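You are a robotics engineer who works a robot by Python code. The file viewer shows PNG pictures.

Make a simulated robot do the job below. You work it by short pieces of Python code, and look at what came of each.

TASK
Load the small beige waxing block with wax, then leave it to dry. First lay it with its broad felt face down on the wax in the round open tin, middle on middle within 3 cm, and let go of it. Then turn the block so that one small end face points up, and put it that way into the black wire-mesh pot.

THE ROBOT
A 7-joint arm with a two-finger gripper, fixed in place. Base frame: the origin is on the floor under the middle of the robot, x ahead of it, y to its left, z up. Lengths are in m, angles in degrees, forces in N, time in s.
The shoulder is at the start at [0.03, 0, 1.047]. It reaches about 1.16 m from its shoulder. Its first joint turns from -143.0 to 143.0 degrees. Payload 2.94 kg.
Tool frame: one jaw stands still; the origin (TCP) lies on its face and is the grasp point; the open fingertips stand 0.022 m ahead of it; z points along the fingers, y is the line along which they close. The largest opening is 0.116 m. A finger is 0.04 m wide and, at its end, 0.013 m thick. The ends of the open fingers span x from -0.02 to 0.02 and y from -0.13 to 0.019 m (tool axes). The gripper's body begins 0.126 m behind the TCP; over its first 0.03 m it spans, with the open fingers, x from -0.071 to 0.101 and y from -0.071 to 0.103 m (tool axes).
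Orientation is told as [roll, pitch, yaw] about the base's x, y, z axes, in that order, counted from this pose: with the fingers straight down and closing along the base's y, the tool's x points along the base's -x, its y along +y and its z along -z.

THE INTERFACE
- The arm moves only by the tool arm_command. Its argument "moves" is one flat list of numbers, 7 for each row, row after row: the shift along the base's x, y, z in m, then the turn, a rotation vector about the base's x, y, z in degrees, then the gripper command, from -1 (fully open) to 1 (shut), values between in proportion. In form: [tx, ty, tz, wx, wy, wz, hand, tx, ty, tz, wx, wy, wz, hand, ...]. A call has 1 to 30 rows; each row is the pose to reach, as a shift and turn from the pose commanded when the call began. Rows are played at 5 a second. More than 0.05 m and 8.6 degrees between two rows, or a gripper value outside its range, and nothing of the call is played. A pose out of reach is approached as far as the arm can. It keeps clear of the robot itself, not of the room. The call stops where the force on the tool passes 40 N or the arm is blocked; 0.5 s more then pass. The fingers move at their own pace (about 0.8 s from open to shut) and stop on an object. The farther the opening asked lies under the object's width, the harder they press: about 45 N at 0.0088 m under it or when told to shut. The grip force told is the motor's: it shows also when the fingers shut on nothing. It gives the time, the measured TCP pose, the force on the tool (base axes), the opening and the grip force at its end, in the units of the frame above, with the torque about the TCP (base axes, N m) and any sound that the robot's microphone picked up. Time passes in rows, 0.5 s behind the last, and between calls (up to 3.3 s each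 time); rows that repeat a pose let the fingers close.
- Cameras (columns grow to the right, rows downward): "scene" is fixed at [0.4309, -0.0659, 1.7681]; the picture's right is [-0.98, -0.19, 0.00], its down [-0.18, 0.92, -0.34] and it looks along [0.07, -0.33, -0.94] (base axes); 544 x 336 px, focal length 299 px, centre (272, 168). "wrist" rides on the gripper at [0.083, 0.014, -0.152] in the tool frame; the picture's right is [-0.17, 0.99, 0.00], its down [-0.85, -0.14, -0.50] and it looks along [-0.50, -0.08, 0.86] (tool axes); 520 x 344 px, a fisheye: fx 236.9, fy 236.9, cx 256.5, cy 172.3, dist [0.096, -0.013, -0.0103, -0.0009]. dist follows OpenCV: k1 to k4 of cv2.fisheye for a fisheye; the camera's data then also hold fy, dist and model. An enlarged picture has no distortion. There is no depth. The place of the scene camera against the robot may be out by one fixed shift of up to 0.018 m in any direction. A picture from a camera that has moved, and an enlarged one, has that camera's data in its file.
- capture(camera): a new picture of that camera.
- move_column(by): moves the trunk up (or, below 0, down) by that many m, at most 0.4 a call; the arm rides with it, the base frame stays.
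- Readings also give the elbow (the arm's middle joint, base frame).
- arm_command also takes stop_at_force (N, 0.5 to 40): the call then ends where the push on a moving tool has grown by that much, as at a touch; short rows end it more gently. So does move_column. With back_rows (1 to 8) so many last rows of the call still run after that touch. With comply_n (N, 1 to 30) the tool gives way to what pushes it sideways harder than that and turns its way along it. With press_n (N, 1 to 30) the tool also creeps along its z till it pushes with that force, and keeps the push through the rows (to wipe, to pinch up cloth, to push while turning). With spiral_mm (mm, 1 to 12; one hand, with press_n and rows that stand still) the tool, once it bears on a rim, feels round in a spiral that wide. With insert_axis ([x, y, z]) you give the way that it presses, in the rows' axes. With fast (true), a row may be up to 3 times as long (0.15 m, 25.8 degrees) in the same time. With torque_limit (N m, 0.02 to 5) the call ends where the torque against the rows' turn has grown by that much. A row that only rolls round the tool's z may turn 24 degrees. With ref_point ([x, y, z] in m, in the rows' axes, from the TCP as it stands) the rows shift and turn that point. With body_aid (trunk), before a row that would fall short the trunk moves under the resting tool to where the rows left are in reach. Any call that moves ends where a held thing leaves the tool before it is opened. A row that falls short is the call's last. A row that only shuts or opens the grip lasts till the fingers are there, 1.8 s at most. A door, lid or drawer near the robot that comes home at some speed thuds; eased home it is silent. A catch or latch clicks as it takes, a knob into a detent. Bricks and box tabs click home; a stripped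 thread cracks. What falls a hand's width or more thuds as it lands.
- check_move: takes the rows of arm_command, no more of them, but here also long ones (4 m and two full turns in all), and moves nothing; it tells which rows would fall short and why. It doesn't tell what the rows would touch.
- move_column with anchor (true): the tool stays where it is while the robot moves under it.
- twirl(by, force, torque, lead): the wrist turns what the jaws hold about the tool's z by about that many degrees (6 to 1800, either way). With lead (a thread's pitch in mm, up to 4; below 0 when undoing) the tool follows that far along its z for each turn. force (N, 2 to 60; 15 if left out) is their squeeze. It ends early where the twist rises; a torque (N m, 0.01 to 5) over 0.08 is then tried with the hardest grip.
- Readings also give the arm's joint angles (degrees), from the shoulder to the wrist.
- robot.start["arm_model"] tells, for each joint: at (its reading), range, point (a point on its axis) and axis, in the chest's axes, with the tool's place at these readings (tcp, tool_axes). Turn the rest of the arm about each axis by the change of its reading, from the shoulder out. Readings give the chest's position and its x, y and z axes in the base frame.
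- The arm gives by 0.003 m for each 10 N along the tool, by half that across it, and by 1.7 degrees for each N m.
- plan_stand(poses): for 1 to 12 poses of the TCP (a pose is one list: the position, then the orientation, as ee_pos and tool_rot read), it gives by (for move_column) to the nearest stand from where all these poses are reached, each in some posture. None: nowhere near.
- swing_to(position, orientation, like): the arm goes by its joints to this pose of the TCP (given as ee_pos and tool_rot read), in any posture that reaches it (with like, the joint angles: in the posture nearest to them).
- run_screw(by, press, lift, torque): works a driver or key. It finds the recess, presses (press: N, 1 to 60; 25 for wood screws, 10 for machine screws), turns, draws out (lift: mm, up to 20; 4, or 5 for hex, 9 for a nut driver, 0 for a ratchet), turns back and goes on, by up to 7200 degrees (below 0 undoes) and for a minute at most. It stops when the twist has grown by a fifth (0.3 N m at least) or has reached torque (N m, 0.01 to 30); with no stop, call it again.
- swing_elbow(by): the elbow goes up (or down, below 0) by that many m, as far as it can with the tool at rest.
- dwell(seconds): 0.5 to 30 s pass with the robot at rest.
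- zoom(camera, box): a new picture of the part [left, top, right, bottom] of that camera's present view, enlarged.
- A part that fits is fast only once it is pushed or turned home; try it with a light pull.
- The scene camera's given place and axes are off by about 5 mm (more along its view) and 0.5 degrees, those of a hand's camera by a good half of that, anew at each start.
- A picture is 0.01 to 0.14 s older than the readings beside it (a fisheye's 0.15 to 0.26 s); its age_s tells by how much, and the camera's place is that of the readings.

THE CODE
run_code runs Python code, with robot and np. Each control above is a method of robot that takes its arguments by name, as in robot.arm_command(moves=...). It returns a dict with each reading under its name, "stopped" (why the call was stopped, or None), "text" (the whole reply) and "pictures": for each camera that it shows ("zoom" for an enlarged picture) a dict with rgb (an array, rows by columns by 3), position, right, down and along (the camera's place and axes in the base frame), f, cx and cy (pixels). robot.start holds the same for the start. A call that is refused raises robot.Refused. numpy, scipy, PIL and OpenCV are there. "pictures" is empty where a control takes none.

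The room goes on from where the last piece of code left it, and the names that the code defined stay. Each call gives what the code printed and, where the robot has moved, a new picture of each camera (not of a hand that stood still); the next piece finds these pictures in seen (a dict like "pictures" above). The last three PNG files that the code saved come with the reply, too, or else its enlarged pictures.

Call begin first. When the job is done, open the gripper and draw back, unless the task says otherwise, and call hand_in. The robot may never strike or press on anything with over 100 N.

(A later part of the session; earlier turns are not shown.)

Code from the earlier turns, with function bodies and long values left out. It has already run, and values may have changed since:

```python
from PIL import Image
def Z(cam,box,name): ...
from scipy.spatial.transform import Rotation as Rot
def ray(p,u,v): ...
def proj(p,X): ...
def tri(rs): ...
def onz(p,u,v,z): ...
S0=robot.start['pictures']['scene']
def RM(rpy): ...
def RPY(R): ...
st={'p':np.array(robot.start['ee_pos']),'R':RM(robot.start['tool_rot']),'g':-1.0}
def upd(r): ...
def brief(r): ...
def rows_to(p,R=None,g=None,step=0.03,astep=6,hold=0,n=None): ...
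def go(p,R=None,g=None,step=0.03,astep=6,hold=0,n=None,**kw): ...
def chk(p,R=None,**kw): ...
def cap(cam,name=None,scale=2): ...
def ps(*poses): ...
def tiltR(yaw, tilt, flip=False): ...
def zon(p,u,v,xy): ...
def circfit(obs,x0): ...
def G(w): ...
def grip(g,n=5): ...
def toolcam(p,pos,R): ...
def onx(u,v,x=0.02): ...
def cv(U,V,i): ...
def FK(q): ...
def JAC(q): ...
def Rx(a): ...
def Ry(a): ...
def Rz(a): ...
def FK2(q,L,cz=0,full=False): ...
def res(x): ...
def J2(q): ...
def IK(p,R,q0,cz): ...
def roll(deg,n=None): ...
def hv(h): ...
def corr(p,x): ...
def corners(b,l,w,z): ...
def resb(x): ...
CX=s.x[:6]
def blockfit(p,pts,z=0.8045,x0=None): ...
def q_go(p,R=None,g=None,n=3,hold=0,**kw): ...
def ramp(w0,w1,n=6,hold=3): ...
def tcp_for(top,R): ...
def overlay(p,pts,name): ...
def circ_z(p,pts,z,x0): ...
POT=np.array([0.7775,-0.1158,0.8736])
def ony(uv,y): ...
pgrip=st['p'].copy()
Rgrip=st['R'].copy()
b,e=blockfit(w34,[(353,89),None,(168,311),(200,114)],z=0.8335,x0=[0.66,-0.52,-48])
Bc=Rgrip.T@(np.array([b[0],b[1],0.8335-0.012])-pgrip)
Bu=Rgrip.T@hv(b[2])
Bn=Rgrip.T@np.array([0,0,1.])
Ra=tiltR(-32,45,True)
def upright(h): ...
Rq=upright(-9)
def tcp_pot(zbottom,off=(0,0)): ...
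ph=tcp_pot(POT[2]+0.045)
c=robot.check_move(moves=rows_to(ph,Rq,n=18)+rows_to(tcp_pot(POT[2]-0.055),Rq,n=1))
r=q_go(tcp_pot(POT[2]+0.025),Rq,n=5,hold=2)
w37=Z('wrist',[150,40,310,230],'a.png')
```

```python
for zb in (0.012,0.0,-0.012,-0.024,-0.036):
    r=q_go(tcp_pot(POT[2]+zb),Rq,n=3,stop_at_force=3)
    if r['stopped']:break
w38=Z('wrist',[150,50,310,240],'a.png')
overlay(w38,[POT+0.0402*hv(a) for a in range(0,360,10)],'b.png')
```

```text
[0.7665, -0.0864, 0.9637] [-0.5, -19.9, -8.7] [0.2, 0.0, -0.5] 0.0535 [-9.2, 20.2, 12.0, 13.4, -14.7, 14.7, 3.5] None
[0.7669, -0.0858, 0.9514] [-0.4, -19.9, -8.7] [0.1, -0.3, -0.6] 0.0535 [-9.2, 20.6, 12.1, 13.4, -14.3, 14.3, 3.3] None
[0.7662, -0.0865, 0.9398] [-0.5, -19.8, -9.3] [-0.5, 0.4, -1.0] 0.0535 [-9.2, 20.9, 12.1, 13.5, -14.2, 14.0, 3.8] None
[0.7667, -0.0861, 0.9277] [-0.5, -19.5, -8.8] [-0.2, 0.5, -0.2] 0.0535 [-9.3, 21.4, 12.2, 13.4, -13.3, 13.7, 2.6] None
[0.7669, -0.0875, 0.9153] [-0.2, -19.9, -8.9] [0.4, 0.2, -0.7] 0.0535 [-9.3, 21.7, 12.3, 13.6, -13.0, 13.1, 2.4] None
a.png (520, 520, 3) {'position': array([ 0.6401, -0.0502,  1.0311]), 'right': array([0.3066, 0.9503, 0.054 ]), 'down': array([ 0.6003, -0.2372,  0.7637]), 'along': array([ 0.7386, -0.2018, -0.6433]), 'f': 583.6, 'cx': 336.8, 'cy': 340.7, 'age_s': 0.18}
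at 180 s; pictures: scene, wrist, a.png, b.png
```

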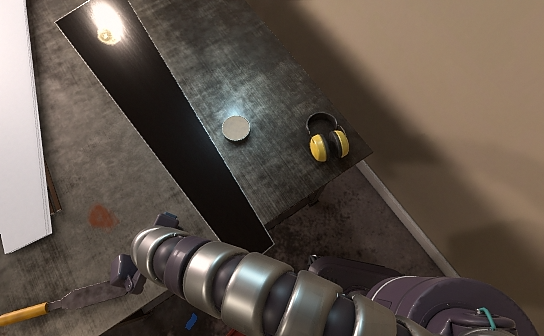

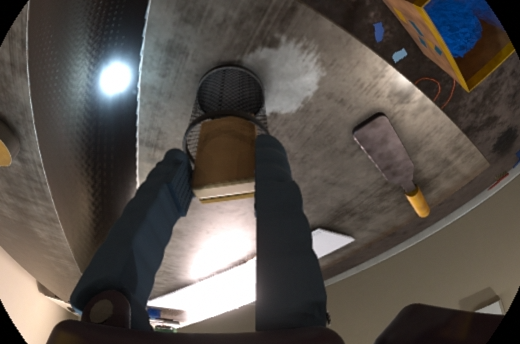

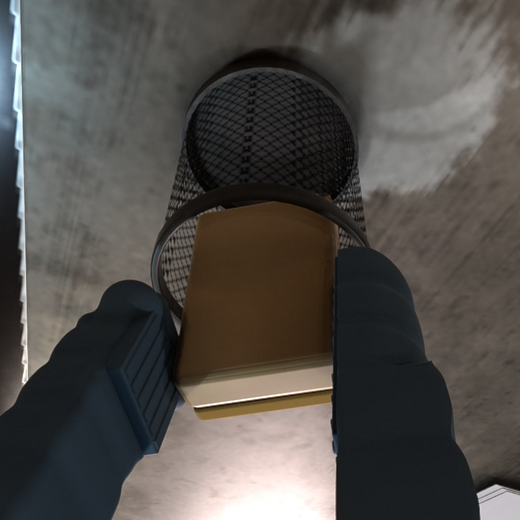

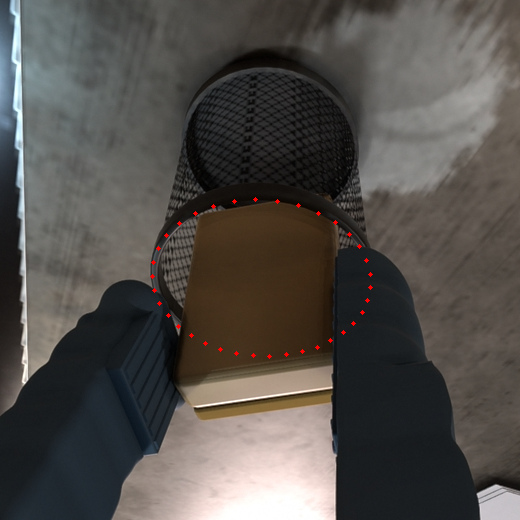

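```python
for zb in (-0.044,-0.050,-0.056,-0.062,-0.068):
    r=q_go(tcp_pot(POT[2]+zb),Rq,n=4,stop_at_force=2.5)
    if r['stopped']:break
d=robot.dwell(seconds=1);brief(d)
w39=Z('wrist',[150,50,310,240],'a.png')
```

```text
[0.7657, -0.0854, 0.906] [-0.1, -19.9, -8.9] [0.6, 0.2, -0.5] 0.0535 [-9.3, 22.0, 12.4, 13.6, -12.6, 12.7, 2.2] None
[0.7672, -0.0862, 0.9041] [-0.2, -19.9, -8.9] [0.0, -0.1, -0.1] 0.0535 [-9.3, 22.1, 12.3, 13.6, -12.5, 12.7, 2.2] stopped in row 4: the force on the tool changed by as much as was asked; the commanded pose now lies on the row's line, as far along as the tool got
{'time_s': 183.7, 'stopped': None, 'ee_pos': [0.7673, -0.0861, 0.9041], 'tool_rot': [-0.1, -19.9, -8.9], 'ft_force': [0.4, -0.2, -1.2], 'ft_torque': [0.02, 0.01, 0.0], 'gripper_width': 0.0535, 'gripper_force': 44.4, 'joint angles': [-9.3, 22.1, 12.4, 13.6, -12.5, 12.7, 2.1], 'elbow': [0.4827, -0.0452, 1.3267]}
['mean force: [-0.16, 0.05, -0.57]']
a.png (520, 520, 3) {'position': array([ 0.6401, -0.051 ,  1.0213]), 'right': array([0.3059, 0.9506, 0.0534]), 'down': array([ 0.6016, -0.2365,  0.763 ]), 'along': array([ 0.7378, -0.2013, -0.6443]), 'f': 583.6, 'cx': 336.8, 'cy': 340.7, 'age_s': 0.169}
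at 184 s; pictures: scene, wrist, a.png
```

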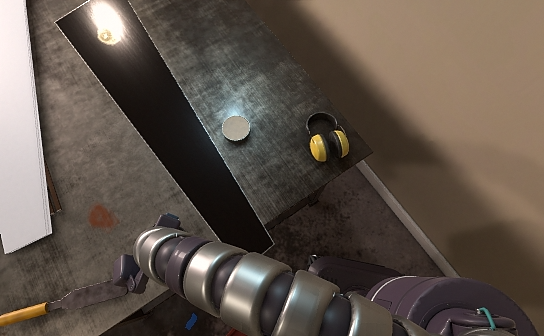

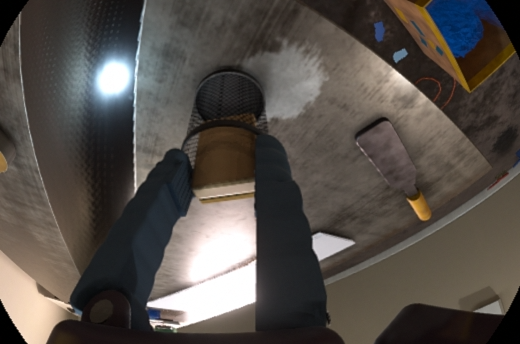

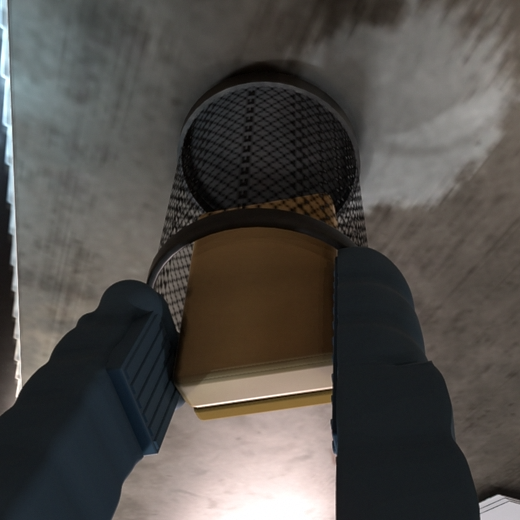

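```python
upd(d);prel=st['p'].copy()
r=robot.arm_command(moves=[0,0,0.001,0,0,0,st['g']]*2+[0,0,0.001,0,0,0,G(0.07)]*6);st['g']=G(0.07);upd(r);brief(r)
w40=Z('wrist',[150,50,310,240],'a.png')
```

```text
{'time_s': 185.5, 'stopped': None, 'ee_pos': [0.7667, -0.0865, 0.9051], 'tool_rot': [-0.1, -19.9, -8.9], 'ft_force': [-0.6, -1.1, 0.0], 'ft_torque': [-0.02, -0.02, 0.01], 'gripper_width': 0.0699, 'gripper_force': 0.0, 'joint angles': [-9.3, 22.1, 12.3, 13.6, -12.4, 12.7, 2.1], 'elbow': [0.4804, -0.0484, 1.3309]}
['mean force: [-0.2, 0.12, -0.03]', "joints allow a turn about the tool's z of: [180.0, -170.0]"]
a.png (520, 520, 3) {'position': array([ 0.6394, -0.0521,  1.0214]), 'right': array([0.3067, 0.9503, 0.0536]), 'down': array([ 0.6016, -0.2372,  0.7628]), 'along': array([ 0.7376, -0.2017, -0.6444]), 'f': 583.6, 'cx': 336.8, 'cy': 340.7, 'age_s': 0.194}
at 186 s; pictures: scene, wrist, a.png
```

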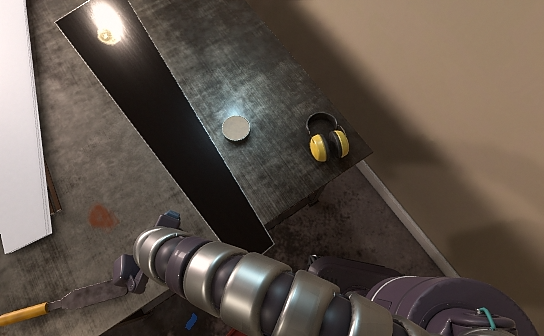

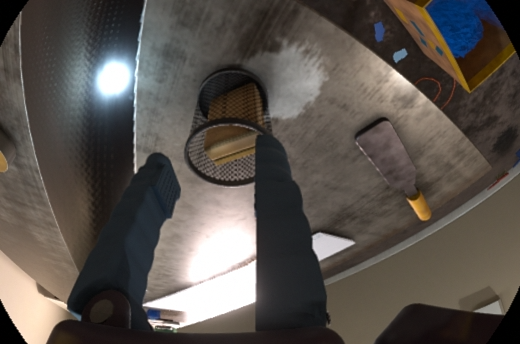

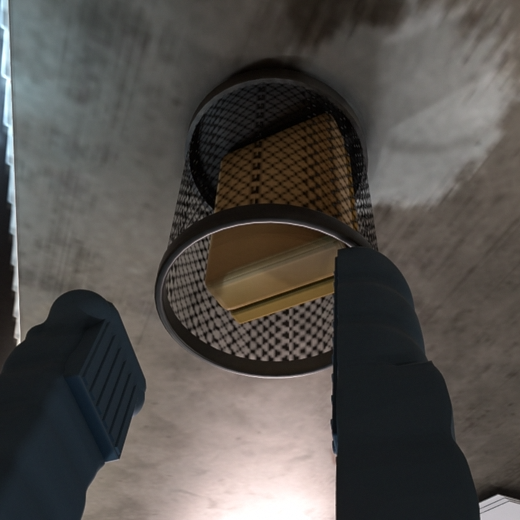

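```python
r=q_go(prel+[0,0,0.03],Rq,n=4)
r=q_go(POT+[0.02,0.06,0.115],Rq,g=-1,n=8,hold=3)
c=proj(cap('wrist'),POT-[0,0,0.035]);print(c)
x0=int(c[0]-55);y0=max(0,int(c[1]-55))
w41=Z('wrist',[x0,y0,x0+110,y0+110],'a.png')
Rv=tiltR(-25,40)
c=chk([0.62,-0.25,1.03],Rv,n=12)
if 'short' not in c['text']:
    r=q_go([0.62,-0.25,1.03],Rv,n=12,hold=3)
z20=Z('scene',[140,212,195,258],'b.png')
```

```text
[0.7657, -0.085, 0.9336] [-0.3, -19.5, -9.3] [0.8, -0.3, 0.1] 0.0699 [-8.9, 21.2, 11.8, 13.4, -13.4, 14.0, 3.5] None
[0.7971, -0.055, 0.9882] [-0.6, -19.8, -8.6] [-0.2, -0.4, -0.1] 0.116 [-10.4, 21.7, 9.9, 9.9, -10.7, 18.1, 4.5] None
[196.76620014  75.30934414]
a.png (520, 520, 3) {'position': array([ 0.6716, -0.0195,  1.1041]), 'right': array([0.3056, 0.951 , 0.0474]), 'down': array([ 0.6027, -0.2318,  0.7636]), 'along': array([ 0.7371, -0.2048, -0.6441]), 'f': 881.0, 'cx': 527.5, 'cy': 678.2, 'age_s': 0.19}
every row is in reach
[0.6212, -0.2493, 1.0314] [0.1, -39.7, -24.9] [0.3, -0.1, -0.3] 0.116 [25.1, 10.3, -6.5, 29.7, -23.7, -3.7, 35.5] None
b.png (336, 544, 3) {'position': array([ 0.4309, -0.0659,  1.7681]), 'right': array([-0.9809, -0.1946,  0.    ]), 'down': array([-0.1833,  0.9242, -0.335 ]), 'along': array([ 0.0652, -0.3286, -0.9422]), 'f': 2186.9, 'cx': 1035.3, 'cy': -321.4, 'age_s': 0.038}
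at 194 s; pictures: scene, wrist, a.png, b.png
```

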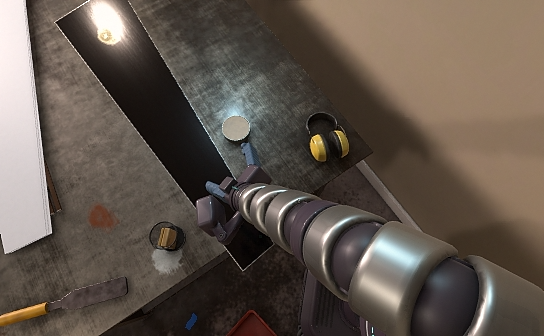

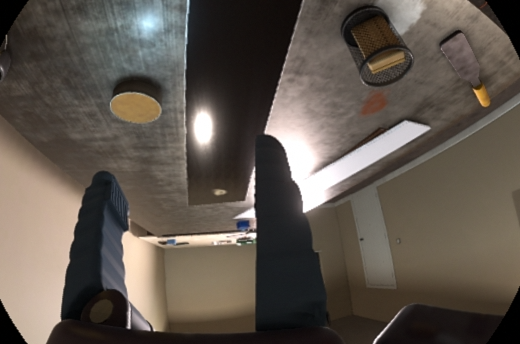

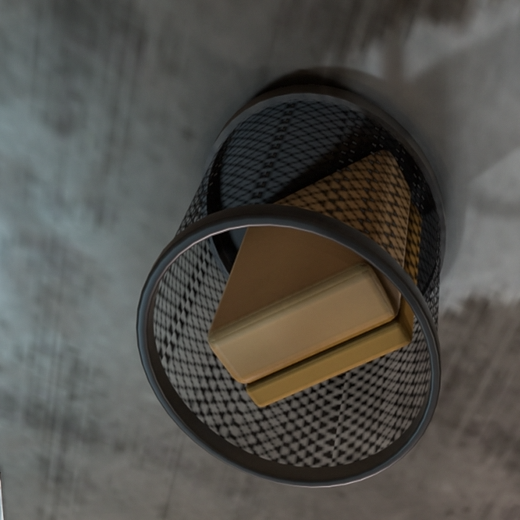

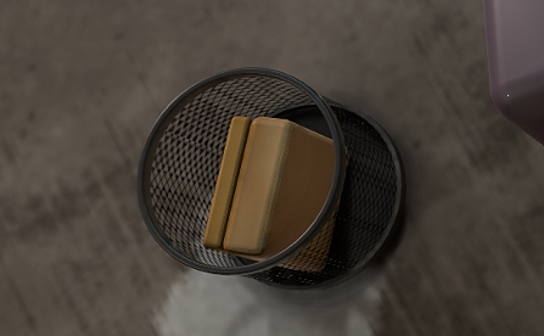

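```python
q=corr(w41,CX)
print('wrist top/bottom',onz(q,366,264,0.859).round(4),onz(q,388,150,0.779).round(4))
print('scene',onz(z20,291,122,0.859).round(4),onz(z20,350,150,0.779).round(4),onz(z20,263,254,0.859).round(4),onz(z20,323,271,0.779).round(4))
print('pot',circ_z(q,[(140,320),(160,390),(230,462),(320,484),(400,450),(436,370),(415,295),(350,235),(270,216),(180,243)],POT[2],[0.77,-0.11,0.04]))
d=robot.dwell(seconds=3);brief(d)
S1=cap('scene')
a=np.hstack([S0['rgb'][60:300,120:370],S1['rgb'][60:300,120:370]]);Image.fromarray(a).resize((1250,600),Image.LANCZOS).save('a.png')
w42=Z('wrist',[330,0,425,95],'b.png')
```

```text
wrist top/bottom [ 0.7641 -0.0849  0.859 ] [ 0.7638 -0.0831  0.779 ]
scene [ 0.7566 -0.1334  0.859 ] [ 0.7557 -0.1326  0.779 ] [ 0.7515 -0.0806  0.859 ] [ 0.7517 -0.0801  0.779 ]
pot (array([ 0.7773, -0.1126,  0.0404]), np.float64(0.0009))
{'time_s': 197.3, 'stopped': None, 'ee_pos': [0.6212, -0.2495, 1.0314], 'tool_rot': [0.3, -39.8, -25.0], 'ft_force': [-0.4, 0.7, -0.2], 'ft_torque': [-0.04, 0.03, 0.0], 'gripper_width': 0.116, 'gripper_force': 0.0, 'joint angles': [25.1, 10.3, -6.5, 29.7, -23.7, -3.7, 35.5], 'elbow': [0.3436, -0.0979, 1.4561]}
['mean force: [-0.13, -0.02, -0.06]']
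b.png (520, 520, 3) {'position': array([ 0.481 , -0.1676,  1.0955]), 'right': array([0.5288, 0.8418, 0.1084]), 'down': array([ 0.2408, -0.2712,  0.9319]), 'along': array([ 0.8139, -0.4667, -0.3461]), 'f': 785.8, 'cx': -254.4, 'cy': 789.5, 'age_s': 0.191}
at 197 s; pictures: scene, wrist, a.png, b.png
```

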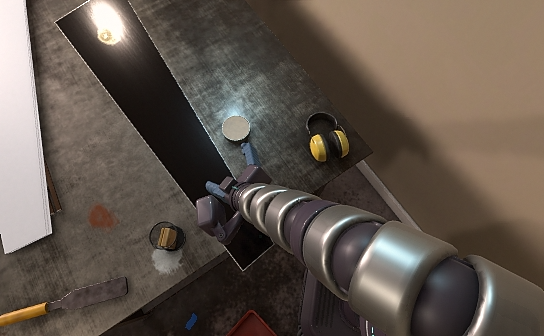

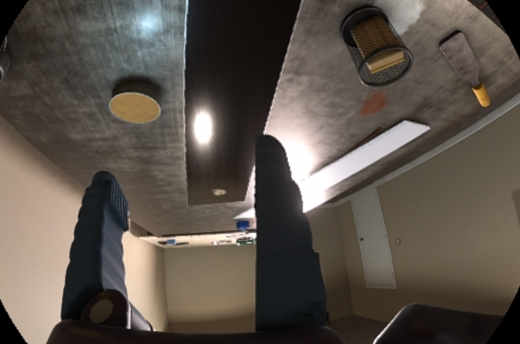

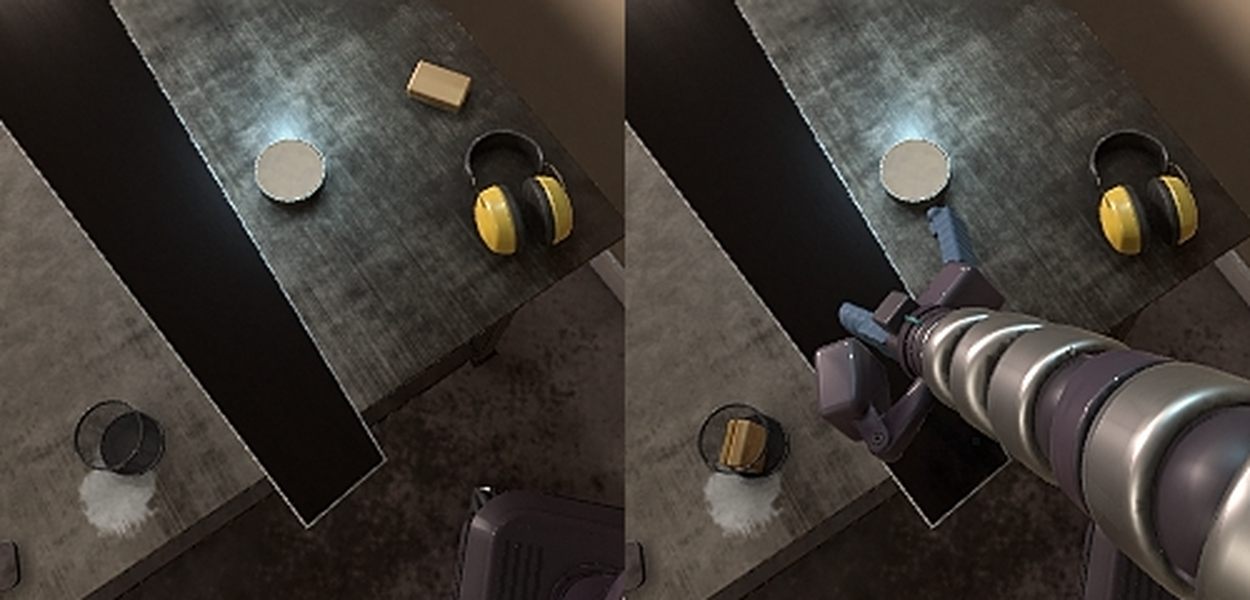

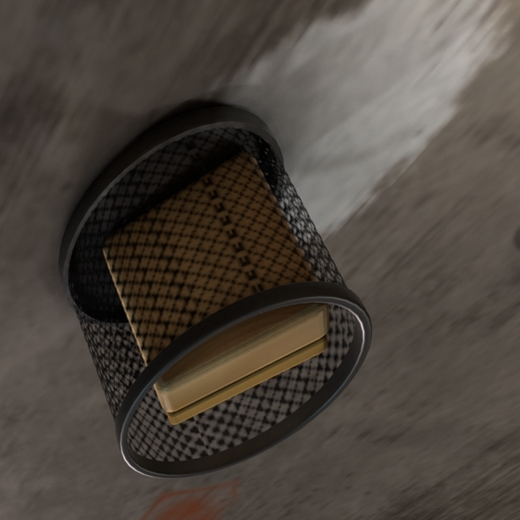

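Request:
hand_in()

```text
Handed in.
```

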